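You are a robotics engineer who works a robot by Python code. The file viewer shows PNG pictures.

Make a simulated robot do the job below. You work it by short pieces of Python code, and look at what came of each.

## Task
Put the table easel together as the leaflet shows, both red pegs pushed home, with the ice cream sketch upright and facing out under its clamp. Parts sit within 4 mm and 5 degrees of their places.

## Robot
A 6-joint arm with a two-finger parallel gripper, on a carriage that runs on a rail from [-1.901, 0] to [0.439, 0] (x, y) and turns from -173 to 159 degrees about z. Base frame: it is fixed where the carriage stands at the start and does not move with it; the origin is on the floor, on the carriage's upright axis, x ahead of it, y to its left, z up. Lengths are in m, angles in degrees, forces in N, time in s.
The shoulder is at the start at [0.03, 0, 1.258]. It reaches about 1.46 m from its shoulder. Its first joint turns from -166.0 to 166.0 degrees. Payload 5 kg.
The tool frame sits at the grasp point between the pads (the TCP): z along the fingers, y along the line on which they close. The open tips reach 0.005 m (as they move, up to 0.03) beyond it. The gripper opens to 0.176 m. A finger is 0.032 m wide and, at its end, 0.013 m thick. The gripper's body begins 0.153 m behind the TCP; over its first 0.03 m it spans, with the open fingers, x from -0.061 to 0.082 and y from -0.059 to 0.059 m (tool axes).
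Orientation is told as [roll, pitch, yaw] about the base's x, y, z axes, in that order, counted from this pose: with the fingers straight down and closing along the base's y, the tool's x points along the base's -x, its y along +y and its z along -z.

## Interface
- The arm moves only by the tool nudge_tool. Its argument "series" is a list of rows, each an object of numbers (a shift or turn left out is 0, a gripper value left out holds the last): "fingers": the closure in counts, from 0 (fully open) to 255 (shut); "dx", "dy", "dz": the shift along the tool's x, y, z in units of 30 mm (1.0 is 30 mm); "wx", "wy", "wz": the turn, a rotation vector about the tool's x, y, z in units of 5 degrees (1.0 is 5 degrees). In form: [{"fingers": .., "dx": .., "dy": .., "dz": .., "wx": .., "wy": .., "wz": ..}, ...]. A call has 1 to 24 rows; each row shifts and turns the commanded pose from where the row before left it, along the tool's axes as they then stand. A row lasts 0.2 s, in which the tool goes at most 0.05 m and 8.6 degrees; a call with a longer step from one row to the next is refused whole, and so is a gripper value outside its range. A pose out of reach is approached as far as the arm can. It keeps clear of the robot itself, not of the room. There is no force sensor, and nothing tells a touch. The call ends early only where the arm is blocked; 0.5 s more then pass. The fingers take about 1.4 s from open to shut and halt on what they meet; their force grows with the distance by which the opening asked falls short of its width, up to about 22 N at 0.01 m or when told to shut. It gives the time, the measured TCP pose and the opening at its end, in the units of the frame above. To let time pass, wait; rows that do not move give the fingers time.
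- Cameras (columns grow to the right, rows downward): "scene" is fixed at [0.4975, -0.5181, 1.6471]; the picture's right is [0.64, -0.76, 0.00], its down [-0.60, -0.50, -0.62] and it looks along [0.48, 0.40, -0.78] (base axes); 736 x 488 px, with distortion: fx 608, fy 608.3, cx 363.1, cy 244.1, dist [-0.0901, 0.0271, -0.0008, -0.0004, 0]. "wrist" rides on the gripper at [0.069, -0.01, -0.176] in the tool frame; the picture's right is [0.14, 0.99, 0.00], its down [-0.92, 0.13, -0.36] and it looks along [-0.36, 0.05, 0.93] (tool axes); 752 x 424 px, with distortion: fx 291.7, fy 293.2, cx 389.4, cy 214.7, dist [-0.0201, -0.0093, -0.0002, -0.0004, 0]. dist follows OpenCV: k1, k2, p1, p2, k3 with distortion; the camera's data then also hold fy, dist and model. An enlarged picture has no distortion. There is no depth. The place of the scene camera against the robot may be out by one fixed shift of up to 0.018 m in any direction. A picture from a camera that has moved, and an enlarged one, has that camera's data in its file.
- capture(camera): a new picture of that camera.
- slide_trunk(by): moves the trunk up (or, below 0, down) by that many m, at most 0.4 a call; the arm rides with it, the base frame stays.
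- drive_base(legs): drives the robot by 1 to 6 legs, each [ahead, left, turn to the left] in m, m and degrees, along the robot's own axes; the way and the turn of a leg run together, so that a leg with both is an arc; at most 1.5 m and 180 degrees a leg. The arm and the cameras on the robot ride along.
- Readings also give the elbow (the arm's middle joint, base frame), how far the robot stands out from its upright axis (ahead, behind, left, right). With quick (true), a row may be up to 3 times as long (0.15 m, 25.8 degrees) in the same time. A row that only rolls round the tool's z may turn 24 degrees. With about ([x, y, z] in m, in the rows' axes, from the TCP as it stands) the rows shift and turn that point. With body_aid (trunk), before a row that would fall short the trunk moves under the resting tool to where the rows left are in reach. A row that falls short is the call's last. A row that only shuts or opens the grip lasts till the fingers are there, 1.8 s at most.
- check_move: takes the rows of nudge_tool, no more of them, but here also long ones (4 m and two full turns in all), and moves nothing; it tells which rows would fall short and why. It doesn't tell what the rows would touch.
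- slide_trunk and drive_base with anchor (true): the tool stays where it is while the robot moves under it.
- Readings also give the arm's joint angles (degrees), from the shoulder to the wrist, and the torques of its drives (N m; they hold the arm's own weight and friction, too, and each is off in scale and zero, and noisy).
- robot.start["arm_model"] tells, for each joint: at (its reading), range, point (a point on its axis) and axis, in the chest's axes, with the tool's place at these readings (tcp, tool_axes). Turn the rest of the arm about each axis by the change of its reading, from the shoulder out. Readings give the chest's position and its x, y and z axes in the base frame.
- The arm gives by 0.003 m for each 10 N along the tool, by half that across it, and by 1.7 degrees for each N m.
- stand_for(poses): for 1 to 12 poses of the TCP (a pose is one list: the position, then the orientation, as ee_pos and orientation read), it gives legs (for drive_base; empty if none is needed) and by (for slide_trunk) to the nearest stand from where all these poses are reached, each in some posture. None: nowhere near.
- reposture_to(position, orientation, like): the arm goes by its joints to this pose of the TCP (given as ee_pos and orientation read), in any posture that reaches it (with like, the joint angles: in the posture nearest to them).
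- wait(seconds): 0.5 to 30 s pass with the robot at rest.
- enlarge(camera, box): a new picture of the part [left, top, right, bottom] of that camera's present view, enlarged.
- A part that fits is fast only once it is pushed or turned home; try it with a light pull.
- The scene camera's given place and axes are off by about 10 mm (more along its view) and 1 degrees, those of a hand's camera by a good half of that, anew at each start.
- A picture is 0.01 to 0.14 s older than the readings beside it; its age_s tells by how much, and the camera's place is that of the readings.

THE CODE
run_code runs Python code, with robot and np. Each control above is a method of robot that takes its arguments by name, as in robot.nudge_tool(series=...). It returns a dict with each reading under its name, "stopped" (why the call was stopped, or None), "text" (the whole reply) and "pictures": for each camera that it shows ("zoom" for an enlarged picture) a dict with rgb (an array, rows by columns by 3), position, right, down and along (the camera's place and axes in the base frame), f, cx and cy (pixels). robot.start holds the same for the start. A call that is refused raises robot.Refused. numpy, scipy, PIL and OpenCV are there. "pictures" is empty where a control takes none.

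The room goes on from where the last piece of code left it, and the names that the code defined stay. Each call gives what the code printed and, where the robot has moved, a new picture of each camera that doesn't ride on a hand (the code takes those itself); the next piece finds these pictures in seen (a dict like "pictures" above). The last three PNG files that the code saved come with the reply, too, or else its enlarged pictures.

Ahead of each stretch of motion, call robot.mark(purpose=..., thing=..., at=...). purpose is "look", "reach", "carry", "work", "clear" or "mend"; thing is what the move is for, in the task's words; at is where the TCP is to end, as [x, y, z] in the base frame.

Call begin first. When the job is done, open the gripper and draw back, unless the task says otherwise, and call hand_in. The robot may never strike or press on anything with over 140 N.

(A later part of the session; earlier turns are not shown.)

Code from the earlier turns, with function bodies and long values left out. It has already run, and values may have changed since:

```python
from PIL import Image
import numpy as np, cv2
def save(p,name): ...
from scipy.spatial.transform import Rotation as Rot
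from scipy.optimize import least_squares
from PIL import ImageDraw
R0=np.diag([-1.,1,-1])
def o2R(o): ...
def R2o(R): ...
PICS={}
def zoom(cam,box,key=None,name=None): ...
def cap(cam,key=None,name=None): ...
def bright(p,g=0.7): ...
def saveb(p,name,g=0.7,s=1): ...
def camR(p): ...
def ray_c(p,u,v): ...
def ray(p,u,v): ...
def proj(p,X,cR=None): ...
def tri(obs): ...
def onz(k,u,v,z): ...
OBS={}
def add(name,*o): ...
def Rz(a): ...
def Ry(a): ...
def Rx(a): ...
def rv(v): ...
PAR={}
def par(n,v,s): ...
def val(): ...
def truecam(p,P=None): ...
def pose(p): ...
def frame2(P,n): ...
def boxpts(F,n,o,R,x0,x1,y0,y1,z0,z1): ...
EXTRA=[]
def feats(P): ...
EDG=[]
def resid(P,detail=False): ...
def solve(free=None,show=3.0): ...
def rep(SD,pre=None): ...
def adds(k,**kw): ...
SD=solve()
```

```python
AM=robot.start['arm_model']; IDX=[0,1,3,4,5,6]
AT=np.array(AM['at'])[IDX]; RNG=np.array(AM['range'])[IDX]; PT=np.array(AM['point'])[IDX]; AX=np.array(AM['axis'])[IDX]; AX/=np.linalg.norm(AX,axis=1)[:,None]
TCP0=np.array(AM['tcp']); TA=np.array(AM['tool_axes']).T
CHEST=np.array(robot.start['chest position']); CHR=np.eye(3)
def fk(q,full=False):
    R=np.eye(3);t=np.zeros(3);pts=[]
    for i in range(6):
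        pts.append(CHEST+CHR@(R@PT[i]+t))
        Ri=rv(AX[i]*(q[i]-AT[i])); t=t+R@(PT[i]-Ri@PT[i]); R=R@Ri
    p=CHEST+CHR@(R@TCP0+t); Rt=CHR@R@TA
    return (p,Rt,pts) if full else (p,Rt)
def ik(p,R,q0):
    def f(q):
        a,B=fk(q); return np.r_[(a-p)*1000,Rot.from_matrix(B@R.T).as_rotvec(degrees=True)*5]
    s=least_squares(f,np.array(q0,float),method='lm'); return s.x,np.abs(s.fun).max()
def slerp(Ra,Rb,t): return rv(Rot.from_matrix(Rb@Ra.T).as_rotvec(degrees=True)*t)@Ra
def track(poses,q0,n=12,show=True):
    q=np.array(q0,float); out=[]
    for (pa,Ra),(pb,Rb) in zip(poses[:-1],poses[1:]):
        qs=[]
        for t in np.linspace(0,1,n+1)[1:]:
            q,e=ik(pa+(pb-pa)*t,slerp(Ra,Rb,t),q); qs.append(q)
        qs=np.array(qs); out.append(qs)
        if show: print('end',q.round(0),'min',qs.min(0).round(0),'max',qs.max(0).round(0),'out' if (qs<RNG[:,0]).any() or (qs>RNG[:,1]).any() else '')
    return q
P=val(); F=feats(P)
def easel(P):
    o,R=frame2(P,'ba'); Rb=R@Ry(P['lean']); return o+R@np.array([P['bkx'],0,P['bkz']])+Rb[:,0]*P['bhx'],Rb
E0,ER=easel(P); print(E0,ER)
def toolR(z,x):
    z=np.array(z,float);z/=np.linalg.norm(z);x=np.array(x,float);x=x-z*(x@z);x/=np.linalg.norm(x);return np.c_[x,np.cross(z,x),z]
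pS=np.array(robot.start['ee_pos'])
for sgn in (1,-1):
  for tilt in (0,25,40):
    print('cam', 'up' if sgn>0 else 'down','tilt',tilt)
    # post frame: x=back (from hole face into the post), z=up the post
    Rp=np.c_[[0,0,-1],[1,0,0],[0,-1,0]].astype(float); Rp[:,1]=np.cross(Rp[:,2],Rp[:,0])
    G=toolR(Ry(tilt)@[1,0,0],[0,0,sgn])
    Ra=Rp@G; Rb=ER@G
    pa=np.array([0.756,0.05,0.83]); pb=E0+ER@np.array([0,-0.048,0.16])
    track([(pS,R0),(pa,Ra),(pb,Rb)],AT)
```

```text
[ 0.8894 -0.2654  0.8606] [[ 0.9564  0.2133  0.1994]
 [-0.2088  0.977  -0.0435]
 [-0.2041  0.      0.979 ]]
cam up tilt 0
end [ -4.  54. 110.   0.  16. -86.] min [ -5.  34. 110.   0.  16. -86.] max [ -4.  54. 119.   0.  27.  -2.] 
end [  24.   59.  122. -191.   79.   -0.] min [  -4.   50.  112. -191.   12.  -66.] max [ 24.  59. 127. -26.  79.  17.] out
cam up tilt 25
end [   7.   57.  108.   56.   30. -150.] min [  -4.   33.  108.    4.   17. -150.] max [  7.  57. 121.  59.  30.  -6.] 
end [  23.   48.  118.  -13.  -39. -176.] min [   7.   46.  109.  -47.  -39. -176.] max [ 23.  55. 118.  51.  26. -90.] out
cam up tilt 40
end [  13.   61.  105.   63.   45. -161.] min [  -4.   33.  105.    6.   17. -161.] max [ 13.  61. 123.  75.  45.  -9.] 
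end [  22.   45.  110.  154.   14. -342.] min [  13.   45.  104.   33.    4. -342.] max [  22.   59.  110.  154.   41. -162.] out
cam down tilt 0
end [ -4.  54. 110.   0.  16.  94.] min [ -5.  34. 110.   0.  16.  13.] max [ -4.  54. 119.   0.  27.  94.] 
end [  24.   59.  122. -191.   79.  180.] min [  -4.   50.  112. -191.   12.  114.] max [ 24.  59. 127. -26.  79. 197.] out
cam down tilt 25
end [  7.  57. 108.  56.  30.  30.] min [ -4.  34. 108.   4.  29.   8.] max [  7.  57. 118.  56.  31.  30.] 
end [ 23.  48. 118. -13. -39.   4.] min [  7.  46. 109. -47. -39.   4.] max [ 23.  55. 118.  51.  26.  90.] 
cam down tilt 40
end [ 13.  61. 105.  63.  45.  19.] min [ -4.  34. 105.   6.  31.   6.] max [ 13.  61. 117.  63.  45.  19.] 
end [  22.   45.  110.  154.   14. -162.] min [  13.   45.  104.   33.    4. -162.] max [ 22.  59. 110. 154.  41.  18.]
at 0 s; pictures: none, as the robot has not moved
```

```python
ST={'p':np.array(robot.start['ee_pos'],float),'R':o2R(robot.start['orientation']),'q':np.array(robot.start['joint angles'])[IDX],'f':0,'r':robot.start}
CMD={'p':ST['p'].copy(),'R':ST['R'].copy()}
def ang(Ra,Rb): return np.linalg.norm(Rot.from_matrix(Ra.T@Rb).as_rotvec(degrees=True))
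def upd(r,quiet=False):
    global CHEST
    ST.update(p=np.array(r['ee_pos'],float),R=o2R(r['orientation']),q=np.array(r['joint angles'])[IDX],r=r); CHEST=np.array(r['chest position'])
    if not quiet: print('t',r['time_s'],'stop',r['stopped'],'p',r['ee_pos'],'o',r['orientation'],'w',r['grip_width'],'q',ST['q'],'\n   err mm',((ST['p']-CMD['p'])*1000).round(1),'deg',Rot.from_matrix(ST['R']@CMD['R'].T).as_rotvec(degrees=True).round(2),'tq',r['joint torques'],'chest',r['chest position'])
def dense(wps,blend=0.0,n=40):
    pts=[wps[0]]
    for (pa,Ra),(pb,Rb) in zip(wps[:-1],wps[1:]):
        w=Rot.from_matrix(Rb@Ra.T).as_rotvec(degrees=True)
        m=max(2,int(max(np.linalg.norm(pb-pa)/0.002,np.linalg.norm(w)/0.4)))
        for t in np.linspace(0,1,m+1)[1:]: pts.append((pa+(pb-pa)*t,rv(w*t)@Ra))
    if blend>0:
        h=int(blend/0.002); N=len(pts); Pp=np.array([a for a,_ in pts]); Rr=np.array([b for _,b in pts]); out=[]
        for i in range(N):
            k=min(h,i,N-1-i); U,S,Vt=np.linalg.svd(Rr[i-k:i+k+1].mean(0)); out.append((Pp[i-k:i+k+1].mean(0),U@Vt))
        pts=out
    return pts
def timed(pts,vmax=0.04,wmax=7.5,nmin=2,ramp=2.5):
    s=[0]
    for (pa,Ra),(pb,Rb) in zip(pts[:-1],pts[1:]): s.append(s[-1]+max(np.linalg.norm(pb-pa)/vmax,ang(Ra,Rb)/wmax,1e-9))
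    s=np.array(s); n=nmin
    while True:
        t=np.arange(n)+0.5; v=np.minimum(1,np.minimum(t,n-t)/ramp)
        if v.sum()>=s[-1]: break
        n+=1
    out=[]
    for x in np.cumsum(v)/v.sum()*s[-1]:
        i=min(max(np.searchsorted(s,x),1),len(s)-1); t=np.clip((x-s[i-1])/(s[i]-s[i-1]),0,1)
        out.append((pts[i-1][0]*(1-t)+pts[i][0]*t,slerp(pts[i-1][1],pts[i][1],t)))
    return out
def mkrows(poses,fing=None,start=None):
    p,R=start or (CMD['p'],CMD['R']); rows=[]
    for i,(a,B) in enumerate(poses):
        d=R.T@(a-p)/0.03; w=Rot.from_matrix(R.T@B).as_rotvec(degrees=True)/5
        row=dict(zip(('dx','dy','dz','wx','wy','wz'),[float(round(x,5)) for x in np.r_[d,w]]))
        if fing is not None:
            f=fing[i] if isinstance(fing,(list,np.ndarray)) else fing
            if f is not None: row['fingers']=float(f)
        rows.append(row); p,R=a,B
    return rows
def run(poses,fing=None,quiet=False):
    rows=mkrows(poses,fing)
    for i in range(0,len(rows),24):
        r=robot.nudge_tool(series=rows[i:i+24]); j=min(i+24,len(rows))-1
        CMD['p'],CMD['R']=poses[j][0].copy(),poses[j][1].copy(); upd(r,quiet)
        if r['stopped']: print(r['text']); break
    return r
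def here(): return (CMD['p'].copy(),CMD['R'].copy())
def plan(wps,blend=0.03,**k): return timed(dense([here()]+list(wps),blend),**k)
def check(poses):
    r=robot.check_move(series=mkrows(poses)[:24]); print(len(poses),'rows:',r['text'])
def grip(f):
    r=robot.nudge_tool(series=[{'fingers':float(f)}]); upd(r); return r
NV=[0]
def newview():
    NV[0]+=1; v='v%d'%NV[0]
    for a in 'xyz': par(v+'_t'+a,0,0.0004); par(v+'_r'+a,0,0.06)
    ST['view']=v; VIEW[v]=(ST['p'].copy(),ST['R'].copy(),ST['r']['grip_width']); return v
VIEW={}
def wz(box,key,name=None,g=0.7):
    p=zoom('wrist',box,key); p['view']=ST['view']
    if name: saveb(p,name,g)
    return p
def wc(key,name=None):
    p=cap('wrist',key); p['view']=ST['view']
    if name: saveb(p,name,0.8)
    return p
v=newview()
for k,p in PICS.items():
    if p['cam']=='wrist': p['view']=v
def postframe(P,n):
    o,R=frame2(P,n); z=-R[:,1]; x=np.array([0,0,-1.]); Rp=np.c_[x,np.cross(z,x),z]
    return o+R@np.array([0,P['pl']/2,P['pw']/2]),Rp      # bottom end centre, axes (back, left, up)
GP=toolR(Ry(20)@[1,0,0],[0,0,-1])
P=val(); b,Rp=postframe(P,'p1'); Rg=Rp@GP; tip=b+Rp@np.array([0,0,0.135])
pre=tip-Rg[:,2]*0.025-Rg[:,2]*0.085
print(pre,R2o(Rg))
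ps=plan([(pre,Rg)]); check(ps)
robot.mark(purpose='reach',thing='first post',at=[float(x) for x in tip])
r=run(ps,fing=195)
newview(); wc('w2','a.png')
```

```text
[0.756  0.0544 0.9154] [  0.      20.     -88.1494]
15 rows: every row is in reach
t 3.5 stop None p [0.7571, 0.0557, 0.9149] o [0.1, 20.1, -88.3] w 0.0417 q [  4.6  49.  109.8  42.5  30.3  44.9] 
   err mm [ 1.1  1.3 -0.5] deg [ 0.1  -0.09 -0.18] tq [8.37, -71.32, -2.83, -9.73, -0.5, 0.49, -0.38] chest [-0.0006, -0.0007, 1.2578]
at 4 s; pictures: scene, a.png
```

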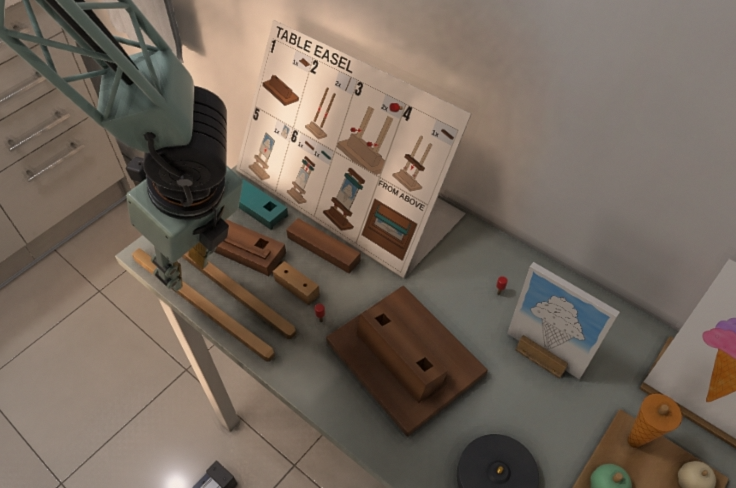

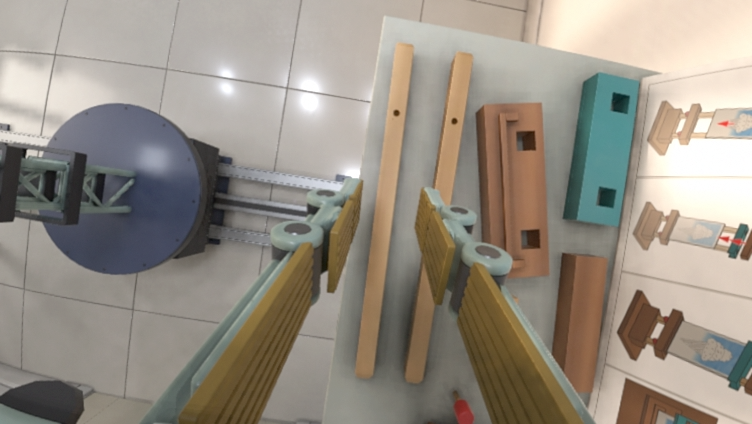

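```python
def overlay(k,names=None,name='a.png',F=None,g=0.7,edges=None,s=1,label=True):
    p=PICS[k]; F=F or feats(val()); im=Image.fromarray(bright(p,g)); 
    if s!=1: im=im.resize((im.width*s,im.height*s),Image.BICUBIC)
    d=ImageDraw.Draw(im)
    for n in (names if names is not None else []):
        u,v=(proj(p,F[n])[0]+0.5)*s-0.5
        if -5<u<im.width+5 and -5<v<im.height+5:
            d.line([u-4,v,u+4,v],fill=(0,0,255));d.line([u,v-4,u,v+4],fill=(0,0,255))
            if label: d.text((u+4,v+2),n,fill=(0,0,160))
    for a,b in (edges or []):
        a=F[a] if isinstance(a,str) else a; b=F[b] if isinstance(b,str) else b
        q=(proj(p,np.linspace(a,b,8))+0.5)*s-0.5; d.line([tuple(x) for x in q],fill=(0,0,255))
    im.save(name)
wz([370,10,560,135],'w2_a','a.png'); wz([470,60,660,170],'w2_b','b.png'); wz([480,180,660,285],'w2_c','c.png')
```

```text
at 4 s; pictures: a.png, b.png, c.png
```

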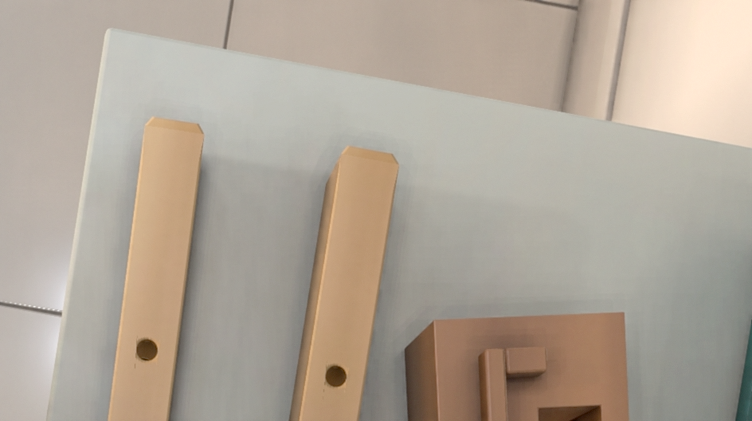

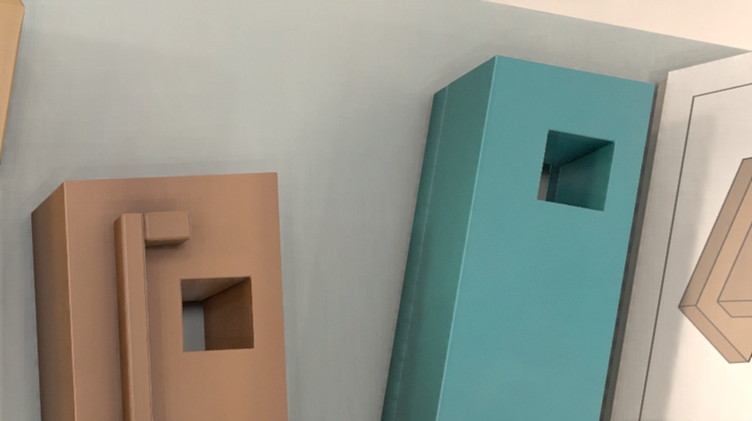

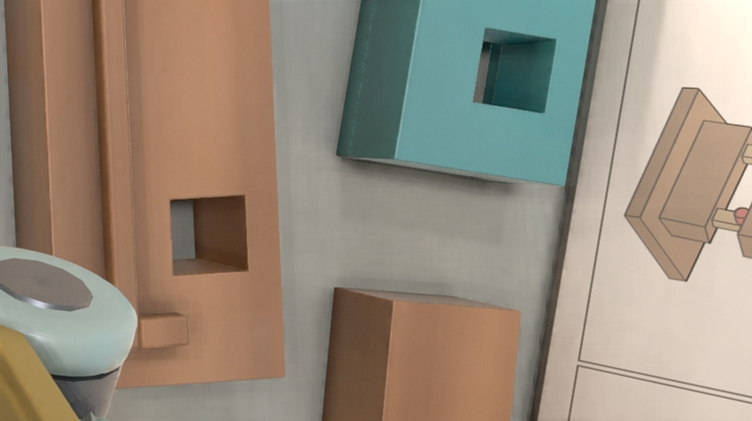

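```python
wz([340,335,500,424],'w2_d','a.png'); wz([295,165,485,310],'w2_f','b.png'); saveb(zoom('scene',[120,225,242,306],'s2_f'),'c.png')
```

```text
at 4 s; pictures: a.png, b.png, c.png
```

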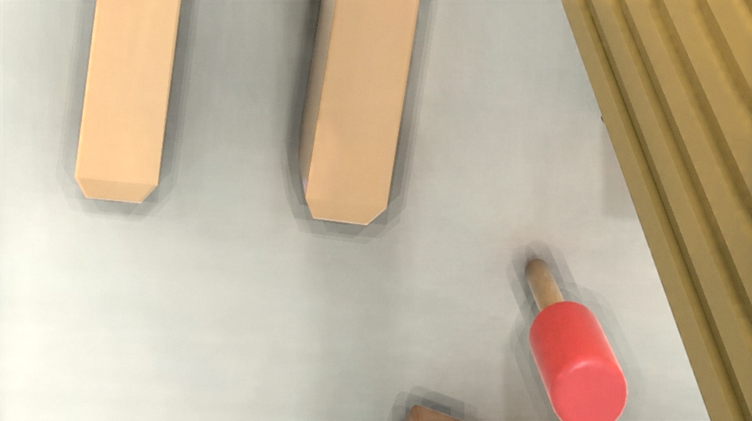

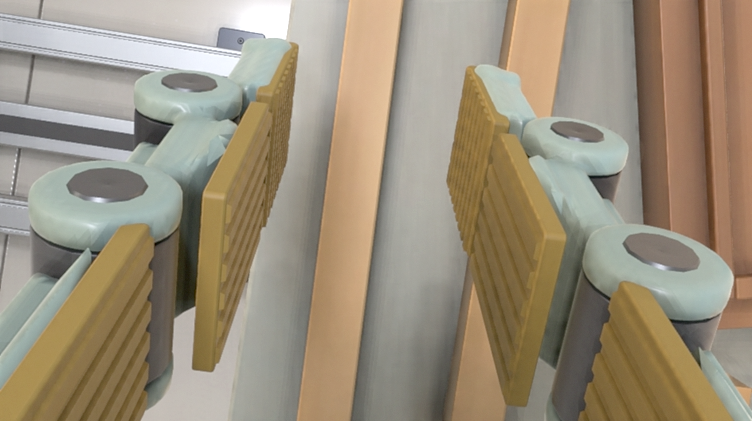

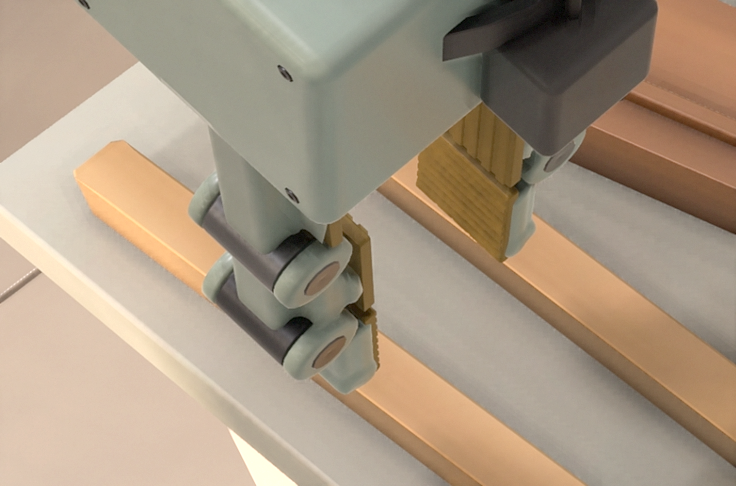

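```python
adds('w2_a',p1A=(144,126),p1B=(204,134),p2A=(338,154),p2B=(399,163),p1H=(147,349),p2H=(336,376),shA=(434,320),shB=(624,312),shA0=(405,349))
adds('w2_b',shA=(64,182),shB=(277,172),shA0=(32,213),shLA=(181,279),shLB=(251,277),shLC=(254,348),shLD=(183,351),teA=(497,55),teB=(656,84),teA0=(433,94),teLA=(548,129),teLB=(615,141),teLC=(603,210),teLD=(537,200))
adds('w2_c',shC=(284,377),shRA=(170,199),shRB=(245,195),shRC=(248,271),shRD=(173,275),teD=(396,160),teC=(565,185),teD0=(337,155),teRA=(485,28),teRB=(556,39),teRC=(545,112),teRD=(473,101),tbA=(392,301),tbB=(520,310),tbA0=(334,287))
adds('w2_d',p1D=(75,177),p1C=(158,185),p2D=(306,200,2),p2C=(387,208),g1T=(591,394,2),g10=(537,267,3))
OBS['p2C']=[o for o in OBS['p2C'] if o[0]!='s_postB']; OBS['p1C']=[o for o in OBS['p1C'] if o[0]!='s_postB']
par('fw',0.016,0.001); par('fz42',0.025,0.01); par('fdw',0.0,0.001)
def toolpose(P,v):
    p,R,w=VIEW[v]; return p+np.array([P[v+'_tx'],P[v+'_ty'],P[v+'_tz']]),R
def viewtool(P,v):
    # tool pose consistent with the corrected camera pose of this view
    k=[k for k,p in PICS.items() if p.get('view')==v][0]; p=PICS[k]; c=np.array(p['position'],float); Rc=camR(p)
    Rt=Rc@RM.T; pt=c-Rt@TM
    dR=rv([P[v+'_rx'],P[v+'_ry'],P[v+'_rz']])
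    return c+np.array([P[v+'_tx'],P[v+'_ty'],P[v+'_tz']])+dR@(pt-c),dR@Rt
for v,k in (('v1','w0'),('v2','w2')):
    p,R,w=VIEW[v]; print(R.T@(PICS[k]['position']-p)); print(R.T@camR(PICS[k]))
RM=VIEW['v1'][1].T@camR(PICS['w0']); TM=VIEW['v1'][1].T@(PICS['w0']['position']-VIEW['v1'][0])
def fing2(P,F):
    p,R=viewtool(P,'v2'); w=VIEW['v2'][2]/2+P['fdw']
    for n,x,y in (('Lp',1,-1),('Lm',-1,-1),('Rp',1,1),('Rm',-1,1)): F['f2'+n]=p+R@np.array([x*P['fw'],y*w,P['fz42']])
EXTRA.append(fing2)
adds('w2_f',f2Lp=(297,44,2),f2Lm=(288,155,2),f2Rp=(466,67,2),f2Rm=(447,181,2))
adds('s2_f',f2Lm=(380,368,3),f2Rm=(503,262,3),f2Rp=(417,186,3))
SD=solve(); rep(SD)
```

```text
[ 0.0684 -0.0105 -0.1756]
[[ 0.1387 -0.9229 -0.3592]
 [ 0.9903  0.1291  0.0506]
 [-0.0003 -0.3627  0.9319]]
[ 0.0678 -0.0104 -0.1768]
[[ 0.1383 -0.9233 -0.3583]
 [ 0.9904  0.1284  0.0514]
 [-0.0014 -0.362   0.9322]]
rms 0.63 360
   ('tbC0', 's_top', array([ 0.7, -4.2]))
   ('p2A', 'w0_postA', array([0.7, 4.2]))
   ('p2D', 's_postB', array([4.9, 0.7]))
   ('p1D0', 'w0_postB', array([-3.8, -1.8]))
   ('baC0', 's_base2', array([-4.2,  2. ]))
   ('f2Lm', 'w2_f', array([-1.2,  3.6]))
s_tx=5.17±3.08; s_rx=0.33±0.11; w_tx=1.47±0.44; w_rx=0.11±0.08; s_ty=-7.92±2.43; s_ry=-0.28±0.18; w_ty=-2.00±0.86; w_ry=-0.26±0.10; s_tz=4.61±4.03; s_rz=0.63±0.23; w_tz=-0.26±2.26; w_rz=0.21±0.26; zt=801.66±2.17; pitch=95.92±0.36; shx=880.91±0.79; shy=98.87±0.98; sha=12.12±0.28; shw=57.42±0.28; shl=169.16±0.64; shh=25.14±0.23; tex=969.70±1.15; tey=155.39±1.36; tea=0.11±0.29; tew=45.15±0.28; tel=149.19±0.57; teh=23.40±0.23; tbx=974.68±1.22; tby=-23.23±1.38; tba=4.24±0.30; tbw=33.31±0.28; tbl=139.30±0.55; tbh=23.11±0.29; bax=894.53±1.96; bay=-267.32±1.68; baa=-12.45±0.29; baw=159.43±1.20; bal=198.86±1.27; bah=15.72±1.71; hox=884.56±0.98; hoy=-44.48±1.07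; hoa=0.02±0.32; how=27.40±0.28; hol=79.43±0.38; hoh=27.02±0.31; shhx=10.99±0.13; shhs=18.90±0.13; tehx=4.52±0.13; tehs=18.91±0.13; bkx=-6.98±0.58; bkz=58.86±1.68; bkw=42.93±0.42; bkl=149.69±0.68; lean=11.71±0.40; bhx=0.20±0.23; bhs=18.25±0.18; p1x=755.63±0.48; p1y=59.01±0.66; p1a=1.75±0.27; p2x=810.32±0.58; p2y=60.78±0.76; p2a=0.15±0.27; pw=18.00±0.17; pl=337.60±9.29; pc=7.09±4.62; ph=72.80±4.62; hod=22.04±0.20; g1x=861.34±1.19; g1y=-120.76±1.17; g2x=1091.32±2.75; g2y=-315.45±2.45; gl=40.19±0.58; v1_tx=0.16±0.36; v1_rx=0.01±0.06; v1_ty=-0.05±0.39; v1_ry=-0.01±0.05; v1_tz=0.09±0.38; v1_rz=-0.01±0.05; v2_tx=-0.17±0.36; v2_rx=-0.01±0.06; v2_ty=0.05±0.39; v2_ry=0.02±0.06; v2_tz=-0.10±0.38; v2_rz=0.01±0.05; fw=15.53±0.25; fz42=30.30±2.17; fdw=0.44±0.25
at 4 s; pictures: none, as the robot has not moved
```

```python
PAR['fz42'][1:]=[0.029,0.001]
SD=solve(show=9); rep(SD,('zt','fz','w_'))
P=val(); TIP=0.0293
pa,Ra=viewtool(P,'v2'); off=pa-CMD['p']; offR=Ra@CMD['R'].T; print(off*1000,Rot.from_matrix(offR).as_rotvec(degrees=True))
b,Rp=postframe(P,'p1'); Rg=Rp@GP; tip=b+Rp@np.array([0.0,0,0.120])
g=tip-Rg[:,2]*TIP; print(g,R2o(Rg))
robot.mark(purpose='reach',thing='first post',at=[float(x) for x in g])
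ps=plan([(g-off*0.5-Rg[:,2]*0.04,Rg),(g-off*0.5,Rg)],vmax=0.025)
r=run(ps)
newview(); wc('w3','a.png'); wz([295,165,485,310],'w3_f','b.png'); saveb(zoom('scene',[140,245,262,326],'s3_f'),'c.png')
```

```text
rms 0.63 360
w_tx=1.51±0.43; w_rx=0.11±0.08; w_ty=-1.65±0.53; w_ry=-0.28±0.09; w_tz=-1.15±1.48; w_rz=0.24±0.25; zt=802.55±1.35; fz42=29.26±0.91
[1.1074 0.6381 0.3394] [ 0.1559 -0.1142 -0.215 ]
[0.7544 0.0976 0.8391] [  0.      20.     -88.2758]
t 5.2 stop None p [0.7538, 0.0962, 0.8393] o [0.2, 20.1, -88.1] w 0.0417 q [  1.4  55.1 109.5  52.2  25.7  37.3] 
   err mm [-0.1 -1.   0.4] deg [ 0.11 -0.18  0.11] tq [9.17, -70.59, -4.09, -9.62, -0.57, 0.93, -0.26] chest [-0.0007, -0.0008, 1.2578]
at 5 s; pictures: scene, a.png, b.png, c.png
```

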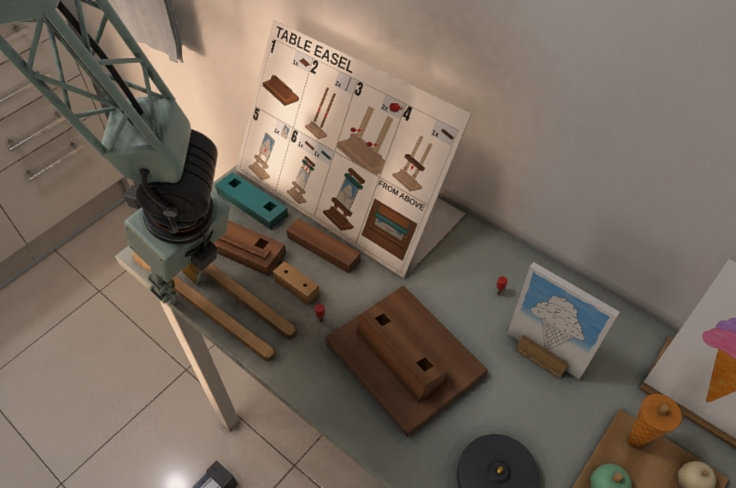

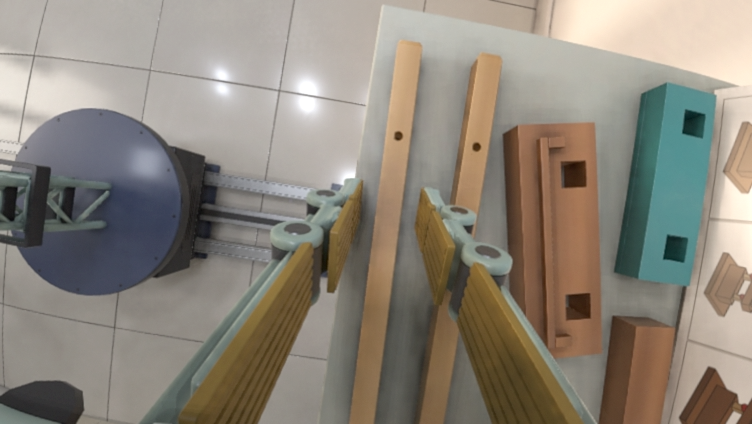

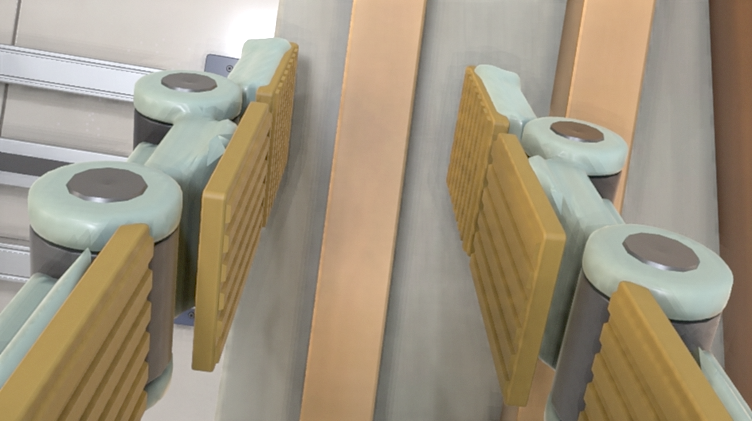

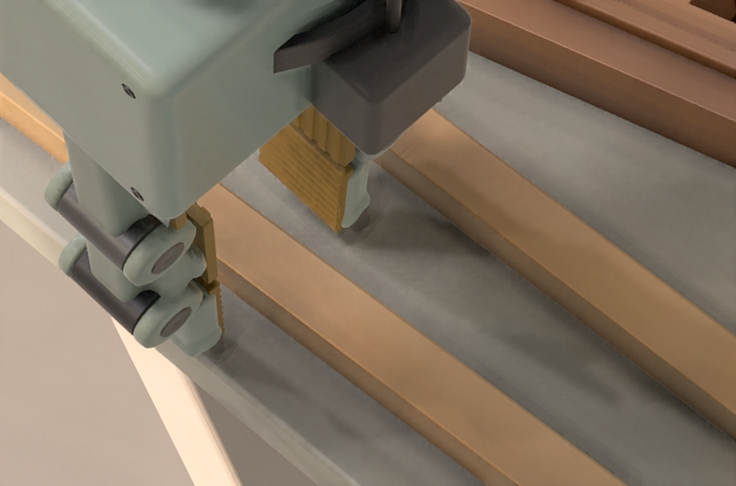

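```python
wz([380,25,520,165],'w3_a','a.png'); wz([490,75,730,210],'w3_b','b.png'); wz([500,225,720,365],'w3_c','c.png')
print(proj(PICS['s0'],truecam(PICS['w3'])[0]), proj(PICS['s0'],truecam(PICS['w0'])[0]))
r=grip(255)
newview(); wc('w4'); wz([380,25,520,165],'w4_a'); wz([295,165,485,310],'w4_f'); zoom('scene',[140,245,262,326],'s4_f')
```

```text
[[138.7384 203.0265]] [[ -1.0461 166.2136]]
t 6.0 stop None p [0.7538, 0.0966, 0.8389] o [0.2, 20.1, -88.1] w 0.0177 q [  1.4  55.1 109.5  52.3  25.7  37.2] 
   err mm [-0.1 -0.6 -0. ] deg [ 0.11 -0.18  0.11] tq [7.36, -72.67, -2.51, -9.32, -0.28, 0.87, -0.26] chest [-0.0005, -0.0007, 1.2578]
at 6 s; pictures: scene, a.png, b.png, c.png
```

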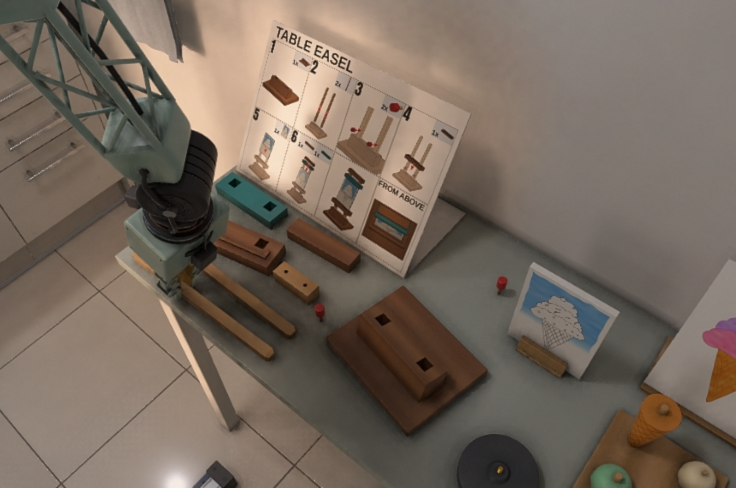

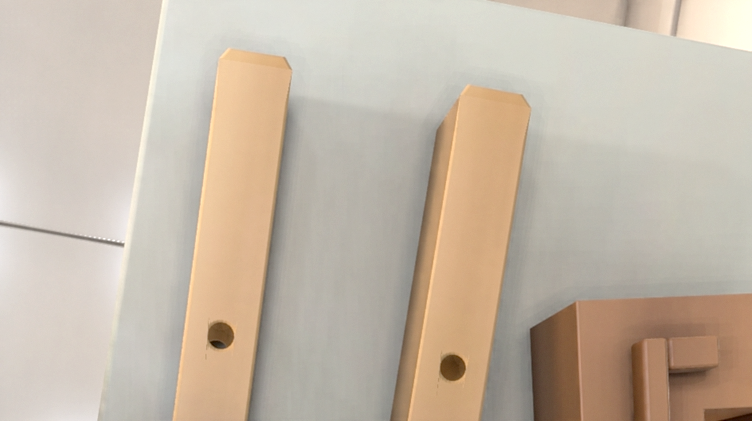

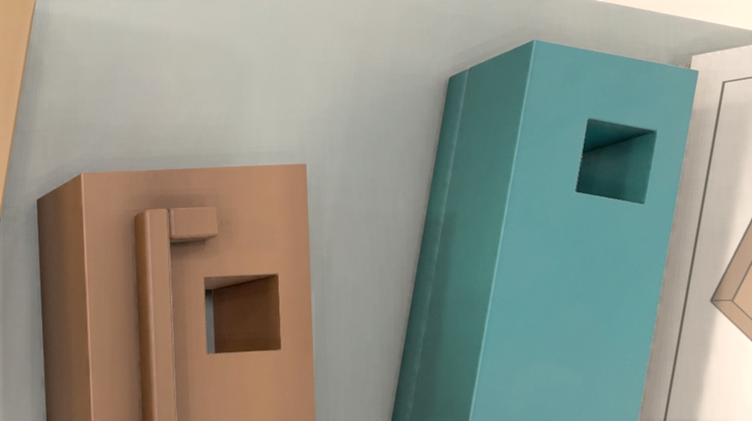

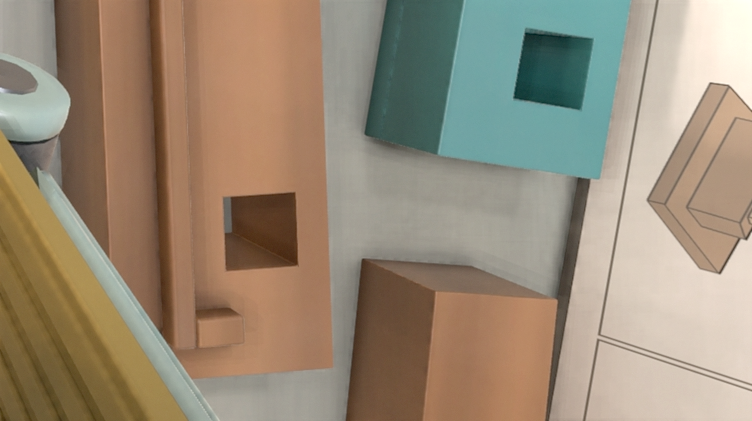

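```python
adds('w3_a',p1A=(218,59),p1B=(292,70),p2A=(459,96),p2B=(532,107),p1H=(221,335),p2H=(453,367),shA=(577,301),shA0=(531,327))
adds('w3_b',shA=(82,173),shB=(306,164),shA0=(37,200),shLA=(204,276),shLB=(278,274),shLC=(281,349),shLD=(207,353),teA=(534,40),teB=(698,70),teA0=(449,77),teLA=(587,118),teLB=(657,130),teLC=(645,204),teLD=(575,192))
adds('w3_c',shC=(332,368),shRA=(223,197),shRB=(295,193),shRC=(298,266),shRD=(226,270),teD=(439,154),teC=(600,179),teD0=(365,134),teRA=(525,28),teRB=(593,38),teRC=(582,110),teRD=(513,99),tbA=(435,291),tbB=(556,299),tbA0=(363,259),tbB0=(473,266))
def postend(P,F):
    for n in('p1','p2'):
        o,R=frame2(P,n); w=P['pw']/2; l=P['pl']/2; e=P['pe']/2
        for nm,x,y in (('a',-e,l),('b',e,l),('c',e,-l),('d',-e,-l)): F[n+nm]=o+R@np.array([x,y,w+e])
par('pe',0.013,0.003); EXTRA.append(postend)
adds('w3_a',p1a=(228,47),p1b=(284,56),p2a=(467,84),p2b=(523,94))
adds('w2_d',p1d=(85,198),p1c=(142,203),p2d=(313,218),p2c=(369,224))
adds('w2_a',p1a=(153,116),p1b=(198,123),p2a=(348,146),p2b=(393,154))
SD=solve(); rep(SD,('zt','fz','w_','s_','p','b'))
P=val(); E0,ER=easel(P)
pa,Ra=viewtool(P,'v3'); b,Rp=postframe(P,'p1'); HB=Ra.T@(b-pa); HR=Ra.T@Rp; print(HB,HR)
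HB[1]=0
def tool_for(b,Rp,HB,HR): R=Rp@HR.T; return b-R@HB,R
HRn=GP.T
tgt=tool_for(E0+ER@np.array([0,-P['pitch']/2,0.015]),ER,HB,HRn); print(tgt[0],R2o(tgt[1]))
q1=ST['q']; lift=(CMD['p']+[0,0,0.07],CMD['R']); ql,_=ik(*lift,q1)
hi=(tgt[0]+ER[:,2]*0.03,tgt[1]); qh,e=ik(*hi,[23,50,118,-13,-45,4]); print(ql,qh,e)
for t in np.linspace(0,1,11):
    q=ql+(qh-ql)*t; p,R=fk(q); bb=p+R@HB; print(q.round(0),p,R2o(R).round(0),'bot',bb,'top',bb+R@HR[:,2]*0.335)
saveb(PICS['w4_a'],'a.png');saveb(PICS['w4_f'],'b.png');saveb(PICS['s4_f'],'c.png')
```

```text
rms 0.68 460
   ('tbC0', 's_top', array([ 0.9, -4.6]))
   ('p2A', 'w0_postA', array([-0.3,  4.7]))
   ('p2D', 's_postB', array([5.2, 1. ]))
   ('p1D0', 'w0_postB', array([-4. , -1.6]))
   ('baC0', 's_base2', array([-4.1,  1.7]))
   ('f2Lm', 'w2_f', array([-0.9,  3.6]))
s_tx=3.62±2.93; s_rx=0.32±0.10; w_tx=1.51±0.38; w_rx=0.19±0.07; s_ty=-7.85±2.21; s_ry=-0.21±0.17; w_ty=-1.20±0.48; w_ry=-0.29±0.08; s_tz=5.71±2.98; s_rz=0.79±0.21; w_tz=-0.62±1.35; w_rz=0.36±0.24; zt=802.96±1.25; pitch=95.72±0.27; bax=893.22±1.82; bay=-266.93±1.32; baa=-12.63±0.27; baw=158.97±1.12; bal=198.42±1.16; bah=15.49±1.67; bkx=-6.89±0.58; bkz=58.47±1.63; bkw=42.83±0.40; bkl=149.36±0.56; bhx=0.21±0.23; bhs=18.21±0.17; p1x=755.67±0.39; p1y=58.84±0.46; p1a=1.59±0.24; p2x=810.31±0.44; p2y=60.45±0.53; p2a=-0.07±0.25; pw=17.98±0.15; pl=332.22±0.96; pc=4.79±0.15; ph=70.10±0.29; fz42=29.03±0.90; pe=13.32±0.20
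[ 0.111  -0.      0.0712] [[-0.344  -0.0039 -0.939 ]
 [-0.0032  1.     -0.003 ]
 [ 0.939   0.0019 -0.344 ]]
[ 0.8772 -0.3124  1.0079] [  0.     -58.2348 -12.6316]
[  1.2451  49.3179 110.3041  44.808   28.9944  45.8547] [ 23.4988  46.932  123.2886 -12.3325 -48.6477   2.449 ] 3.3306690738754696e-13
[  1.  49. 110.  45.  29.  46.] [0.7539 0.0972 0.9089] [  0.  20. -88.] bot [0.75   0.2258 0.88  ] top [ 0.7591 -0.1091  0.8807]
[  3.  49. 112.  39.  21.  42.] [0.7656 0.0308 0.8964] [  5.  12. -81.] bot [0.7532 0.1539 0.851 ] top [ 0.7923 -0.1758  0.8954]
[  6.  49. 113.  33.  13.  37.] [ 0.7789 -0.0327  0.891 ] [  9.   4. -75.] bot [0.7591 0.0823 0.8295] top [ 0.8256 -0.2338  0.9184]
[  8.  49. 114.  28.   6.  33.] [ 0.7935 -0.0916  0.8923] [ 12.  -4. -68.] bot [0.768  0.0126 0.8156] top [ 0.8579 -0.2816  0.9484]
[ 10.  48. 115.  22.  -2.  28.] [ 0.8089 -0.1448  0.8998] [ 14. -12. -62.] bot [ 0.7797 -0.0537  0.8091] top [ 0.8878 -0.3184  0.9837]
[ 12.  48. 117.  16. -10.  24.] [ 0.8248 -0.1915  0.9128] [ 14. -20. -56.] bot [ 0.7942 -0.1151  0.8098] top [ 0.9142 -0.344   1.0229]
[ 15.  48. 118.  11. -18.  20.] [ 0.8403 -0.2309  0.9305] [ 14. -28. -49.] bot [ 0.811  -0.1704  0.8172] top [ 0.9357 -0.3587  1.0645]
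[ 17.  48. 119.   5. -25.  15.] [ 0.8547 -0.2628  0.9524] [ 13. -36. -42.] bot [ 0.8293 -0.2185  0.8309] top [ 0.9511 -0.3633  1.1074]
[ 19.  47. 121.  -1. -33.  11.] [ 0.8673 -0.287   0.9779] [ 11. -44. -34.] bot [ 0.8485 -0.2587  0.8505] top [ 0.9593 -0.359   1.1503]
[ 21.  47. 122.  -7. -41.   7.] [ 0.877  -0.3038  1.0063] [  7. -51. -24.] bot [ 0.8675 -0.2907  0.8755] top [ 0.9594 -0.3473  1.1926]
[ 23.  47. 123. -12. -49.   2.] [ 0.8831 -0.3137  1.0373] [  0. -58. -13.] bot [ 0.8852 -0.3142  0.9054] top [ 0.9509 -0.3299  1.2336]
at 6 s; pictures: a.png, b.png, c.png
```

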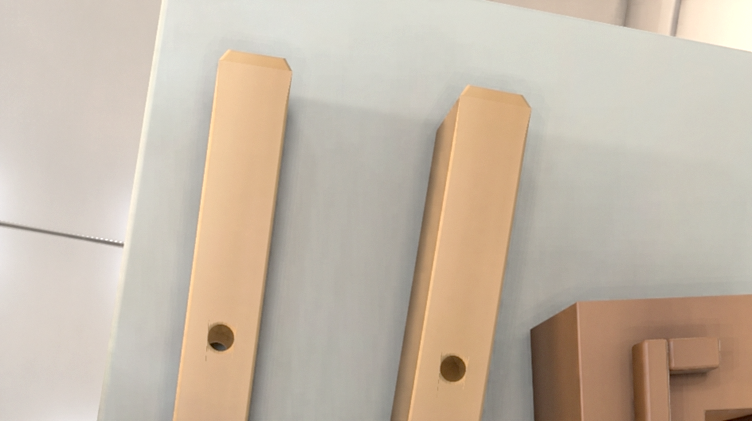

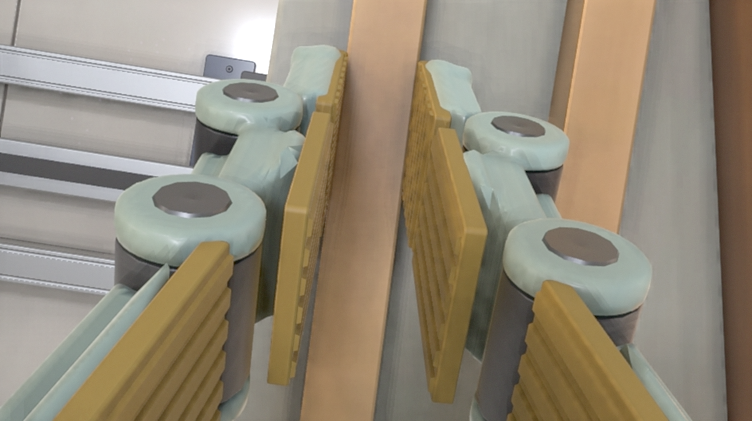

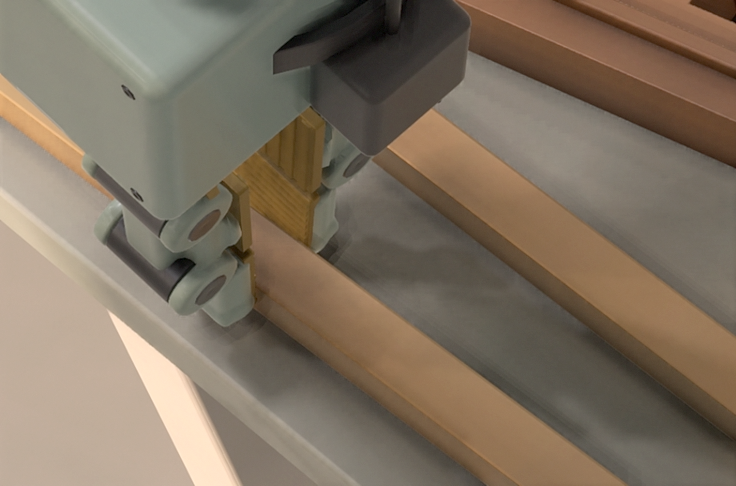

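```python
def jpath(A,B,qa,qb,pt=np.zeros(3),bump=np.zeros(3),n=60):
    """poses from A to B; wrist joints go evenly, the tool point pt goes on a line (plus a bump)"""
    qa,_=ik(*A,qa); qb,_=ik(*B,qb); xa=A[0]+A[1]@pt; xb=B[0]+B[1]@pt; out=[]; q3=qa[:3]
    for t in np.linspace(0,1,n+1):
        qw=qa[3:]+(qb[3:]-qa[3:])*t; x=xa+(xb-xa)*t+np.asarray(bump)*4*t*(1-t)
        def f(z):
            p,R=fk(np.r_[z,qw]); return (p+R@pt-x)*1000
        q3=least_squares(f,q3,method='lm').x; out.append(fk(np.r_[q3,qw]))
    return out,qa,qb
def carry_post(tgt,HB,qguess):
    lift=(CMD['p']+[0,0,0.06],CMD['R']); hi=(tgt[0]+ER[:,2]*0.03,tgt[1])
    mid,qa,qb=jpath(lift,hi,ST['q'],qguess,pt=HB,bump=[0,0,0.03],n=30)
    return plan(mid+[tgt],blend=0.03,vmax=0.04,wmax=7.5)
ps=carry_post(tgt,HB,qh); check(ps)
q=ST['q']
for p,R in ps:
    q,e=ik(p,R,q); bb=p+R@HB; print(q.round(0),round(e,2),p,'bot',bb,'top',bb+R@HR[:,2]*0.335)
```

```text
19 rows: every row is in reach
[  1.  54. 110.  51.  26.  39.] 0.0 [0.7539 0.0972 0.8465] bot [0.75   0.2258 0.8176] top [ 0.7591 -0.1091  0.8183]
[  1.  53. 110.  49.  27.  42.] 0.0 [0.7539 0.0972 0.8694] bot [0.75   0.2258 0.8405] top [ 0.7591 -0.1091  0.8412]
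[  1.  49. 111.  45.  26.  44.] 0.0 [0.7596 0.0854 0.9043] bot [0.7532 0.2128 0.8712] top [ 0.7718 -0.1215  0.8828]
[  2.  47. 112.  41.  22.  42.] 0.0 [0.772  0.0596 0.9238] bot [0.7604 0.1838 0.8813] top [ 0.7986 -0.1469  0.9181]
[  2.  45. 113.  38.  18.  39.] 0.0 [0.7839 0.0341 0.9407] bot [0.7678 0.1541 0.8884] top [ 0.8241 -0.1699  0.9523]
[  3.  43. 114.  35.  14.  37.] 0.0 [0.7954 0.0091 0.9572] bot [0.7755 0.1236 0.895 ] top [ 0.8479 -0.1903  0.987 ]
[  3.  42. 115.  31.   9.  34.] 0.0 [ 0.8063 -0.0157  0.973 ] bot [0.7833 0.0923 0.9009] top [ 0.8698 -0.208   1.0216]
[  4.  41. 116.  28.   5.  32.] 0.0 [ 0.8166 -0.0403  0.9879] bot [0.7913 0.06   0.9062] top [ 0.8896 -0.2233  1.0555]
[  5.  40. 118.   7.   0.  47.] 0.0 [ 0.8263 -0.0649  1.0017] bot [0.7997 0.0267 0.9107] top [ 0.9073 -0.2363  1.0882]
[  6.  39. 119.  21.  -5.  26.] 0.0 [ 0.8355 -0.0899  1.0141] bot [ 0.8083 -0.0079  0.9145] top [ 0.9226 -0.2474  1.119 ]
[  7.  39. 120.  17. -10.  24.] 0.0 [ 0.8441 -0.1155  1.0248] bot [ 0.8174 -0.0439  0.9174] top [ 0.9356 -0.2571  1.1471]
[  8.  39. 121.  13. -15.  21.] 0.0 [ 0.8522 -0.1421  1.0336] bot [ 0.8268 -0.0816  0.9192] top [ 0.9461 -0.2659  1.1723]
[ 10.  39. 122.   8. -21.  18.] 0.0 [ 0.8596 -0.1701  1.0402] bot [ 0.8367 -0.1213  0.9199] top [ 0.954  -0.2747  1.1937]
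[ 13.  40. 123.   4. -27.  14.] 0.0 [ 0.8665 -0.2001  1.0444] bot [ 0.8472 -0.1632  0.9193] top [ 0.9589 -0.2843  1.211 ]
[ 16.  42. 124.  -1. -33.  11.] 0.0 [ 0.8726 -0.2324  1.0456] bot [ 0.8583 -0.2075  0.917 ] top [ 0.9605 -0.2955  1.2236]
[ 19.  44. 124.  -6. -40.   7.] 0.0 [ 0.8779 -0.2675  1.0438] bot [ 0.8701 -0.2544  0.9128] top [ 0.9586 -0.3093  1.2312]
[ 22.  47. 124. -11. -47.   3.] 0.0 [ 0.881  -0.3031  1.0336] bot [ 0.8807 -0.3007  0.9018] top [ 0.952  -0.3248  1.2283]
[ 24.  49. 124. -12. -51.   2.] 0.0 [ 0.8787 -0.3127  1.0154] bot [ 0.8807 -0.3132  0.8835] top [ 0.9465 -0.3289  1.2116]
[ 24.  50. 124. -12. -52.   2.] 0.0 [ 0.8772 -0.3124  1.0079] bot [ 0.8792 -0.3128  0.8761] top [ 0.945  -0.3286  1.2042]
at 6 s; pictures: scene
```

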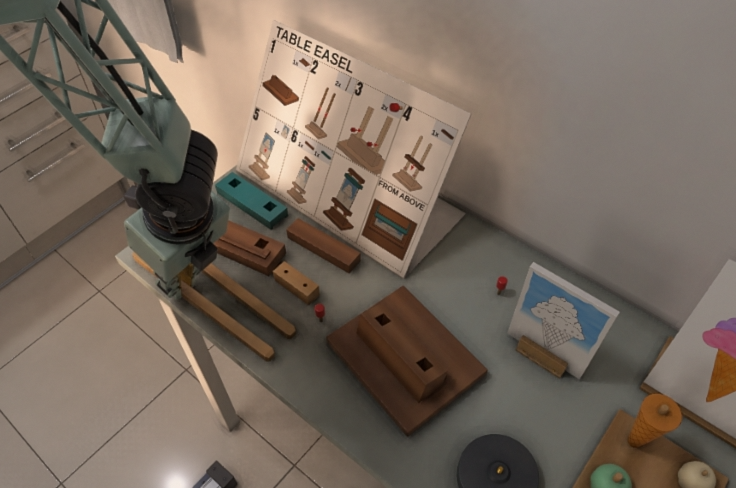

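```python
robot.mark(purpose='carry',thing='first post',at=[float(x) for x in tgt[0]-ER[:,2]*0.058])
r=run(ps)
newview(); wc('w5','a.png'); wz([340,0,480,90],'w5_a','b.png'); saveb(zoom('scene',[370,310,492,391],'s5_a'),'c.png')
```

```text
t 10.3 stop None p [0.8764, -0.3137, 1.0066] o [0.1, -58.2, -12.4] w 0.0177 q [ 23.8  49.8 123.6 -12.2 -51.8   1.6] 
   err mm [-0.8 -1.3 -1.3] deg [0.06 0.02 0.32] tq [9.5, -67.98, -2.53, -11.11, -0.67, -3.39, -0.53] chest [-0.0007, -0.0007, 1.2578]
at 10 s; pictures: scene, a.png, b.png, c.png
```

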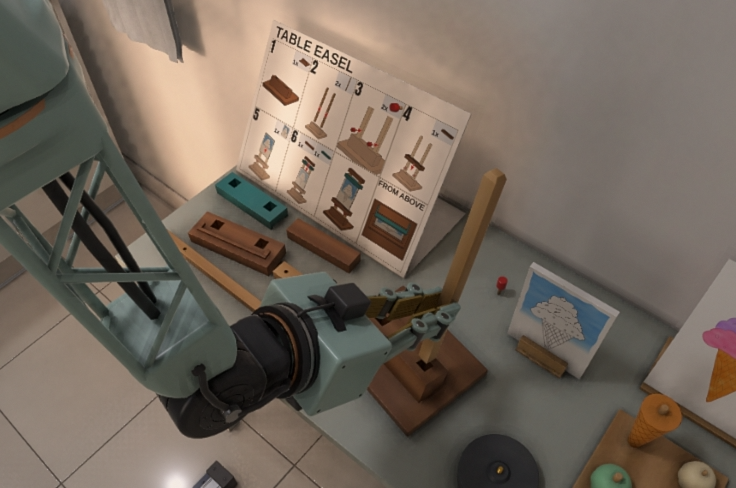

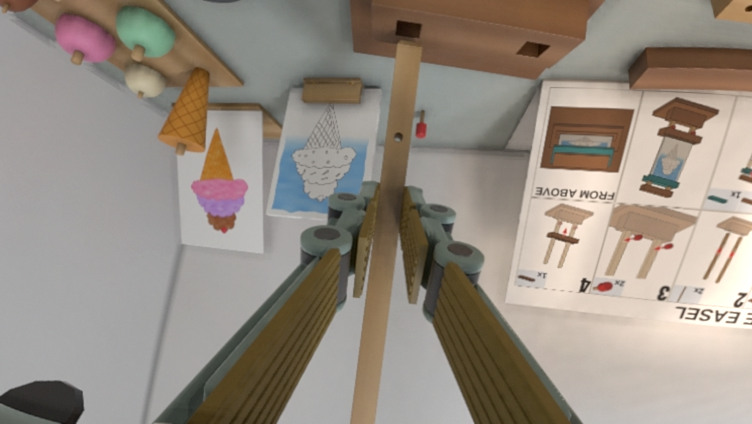

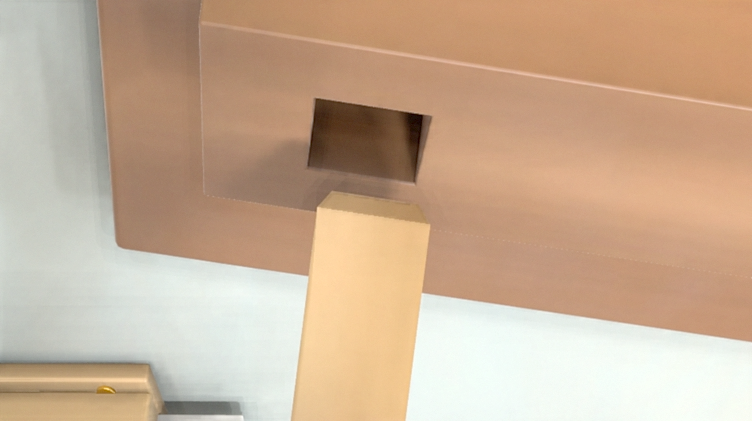

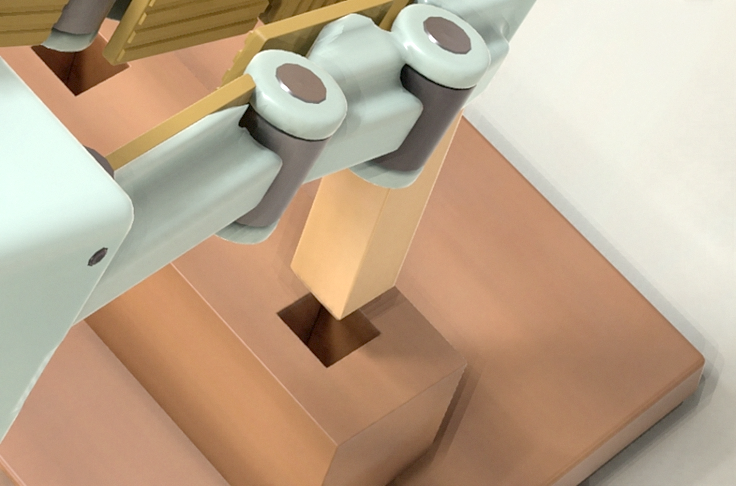

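```python
wz([480,0,620,90],'w5_b','a.png'); wz([255,70,445,230],'w5_c','b.png'); saveb(zoom('scene',[430,150,552,231],'s5_b'),'c.png')
wz([610,20,752,110],'w5_d'); wz([350,90,475,160],'w5_e')
```

```text
at 10 s; pictures: a.png, b.png, c.png
```

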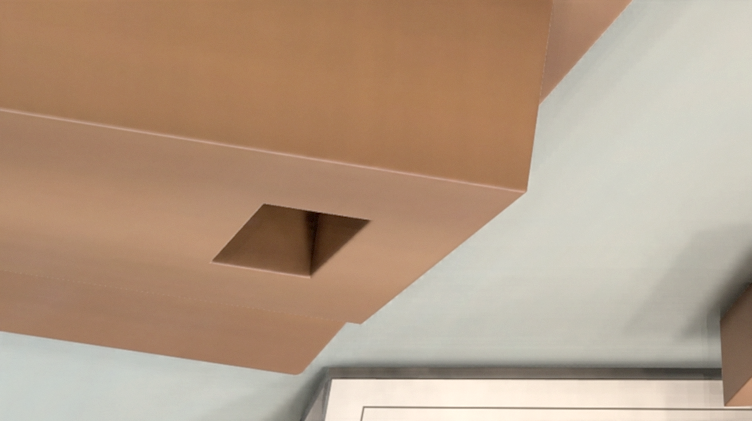

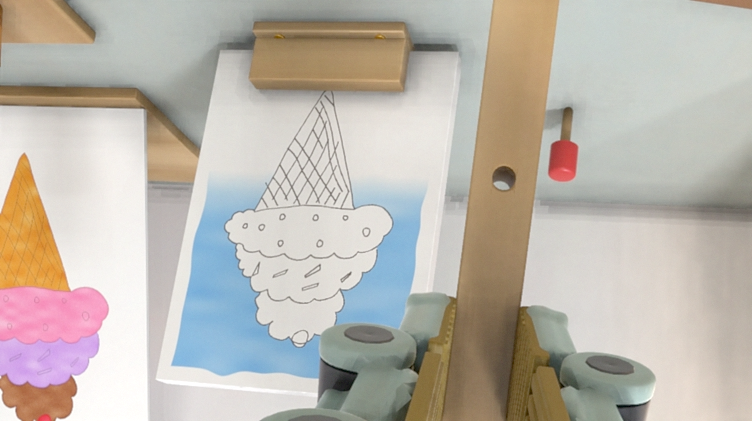

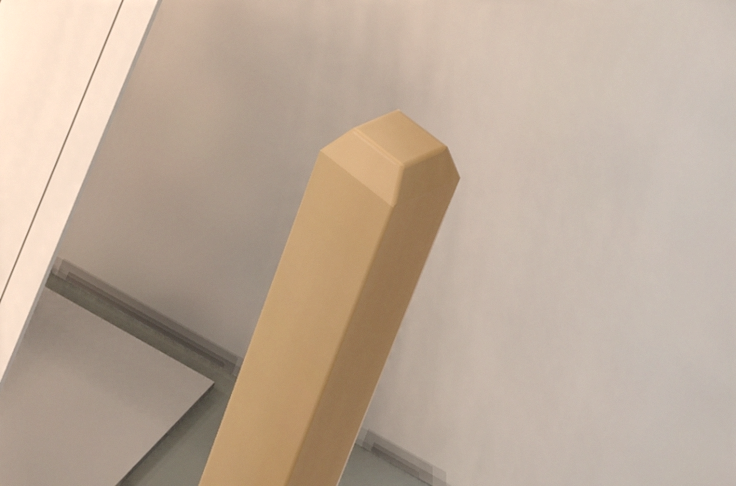

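```python
saveb(PICS['w5_d'],'a.png'); saveb(PICS['w5_e'],'b.png'); 
p=wz([520,75,740,310],'w5_l'); Image.fromarray(bright(p)[::-1,::-1]).save('c.png')
```

```text
at 10 s; pictures: a.png, b.png, c.png
```

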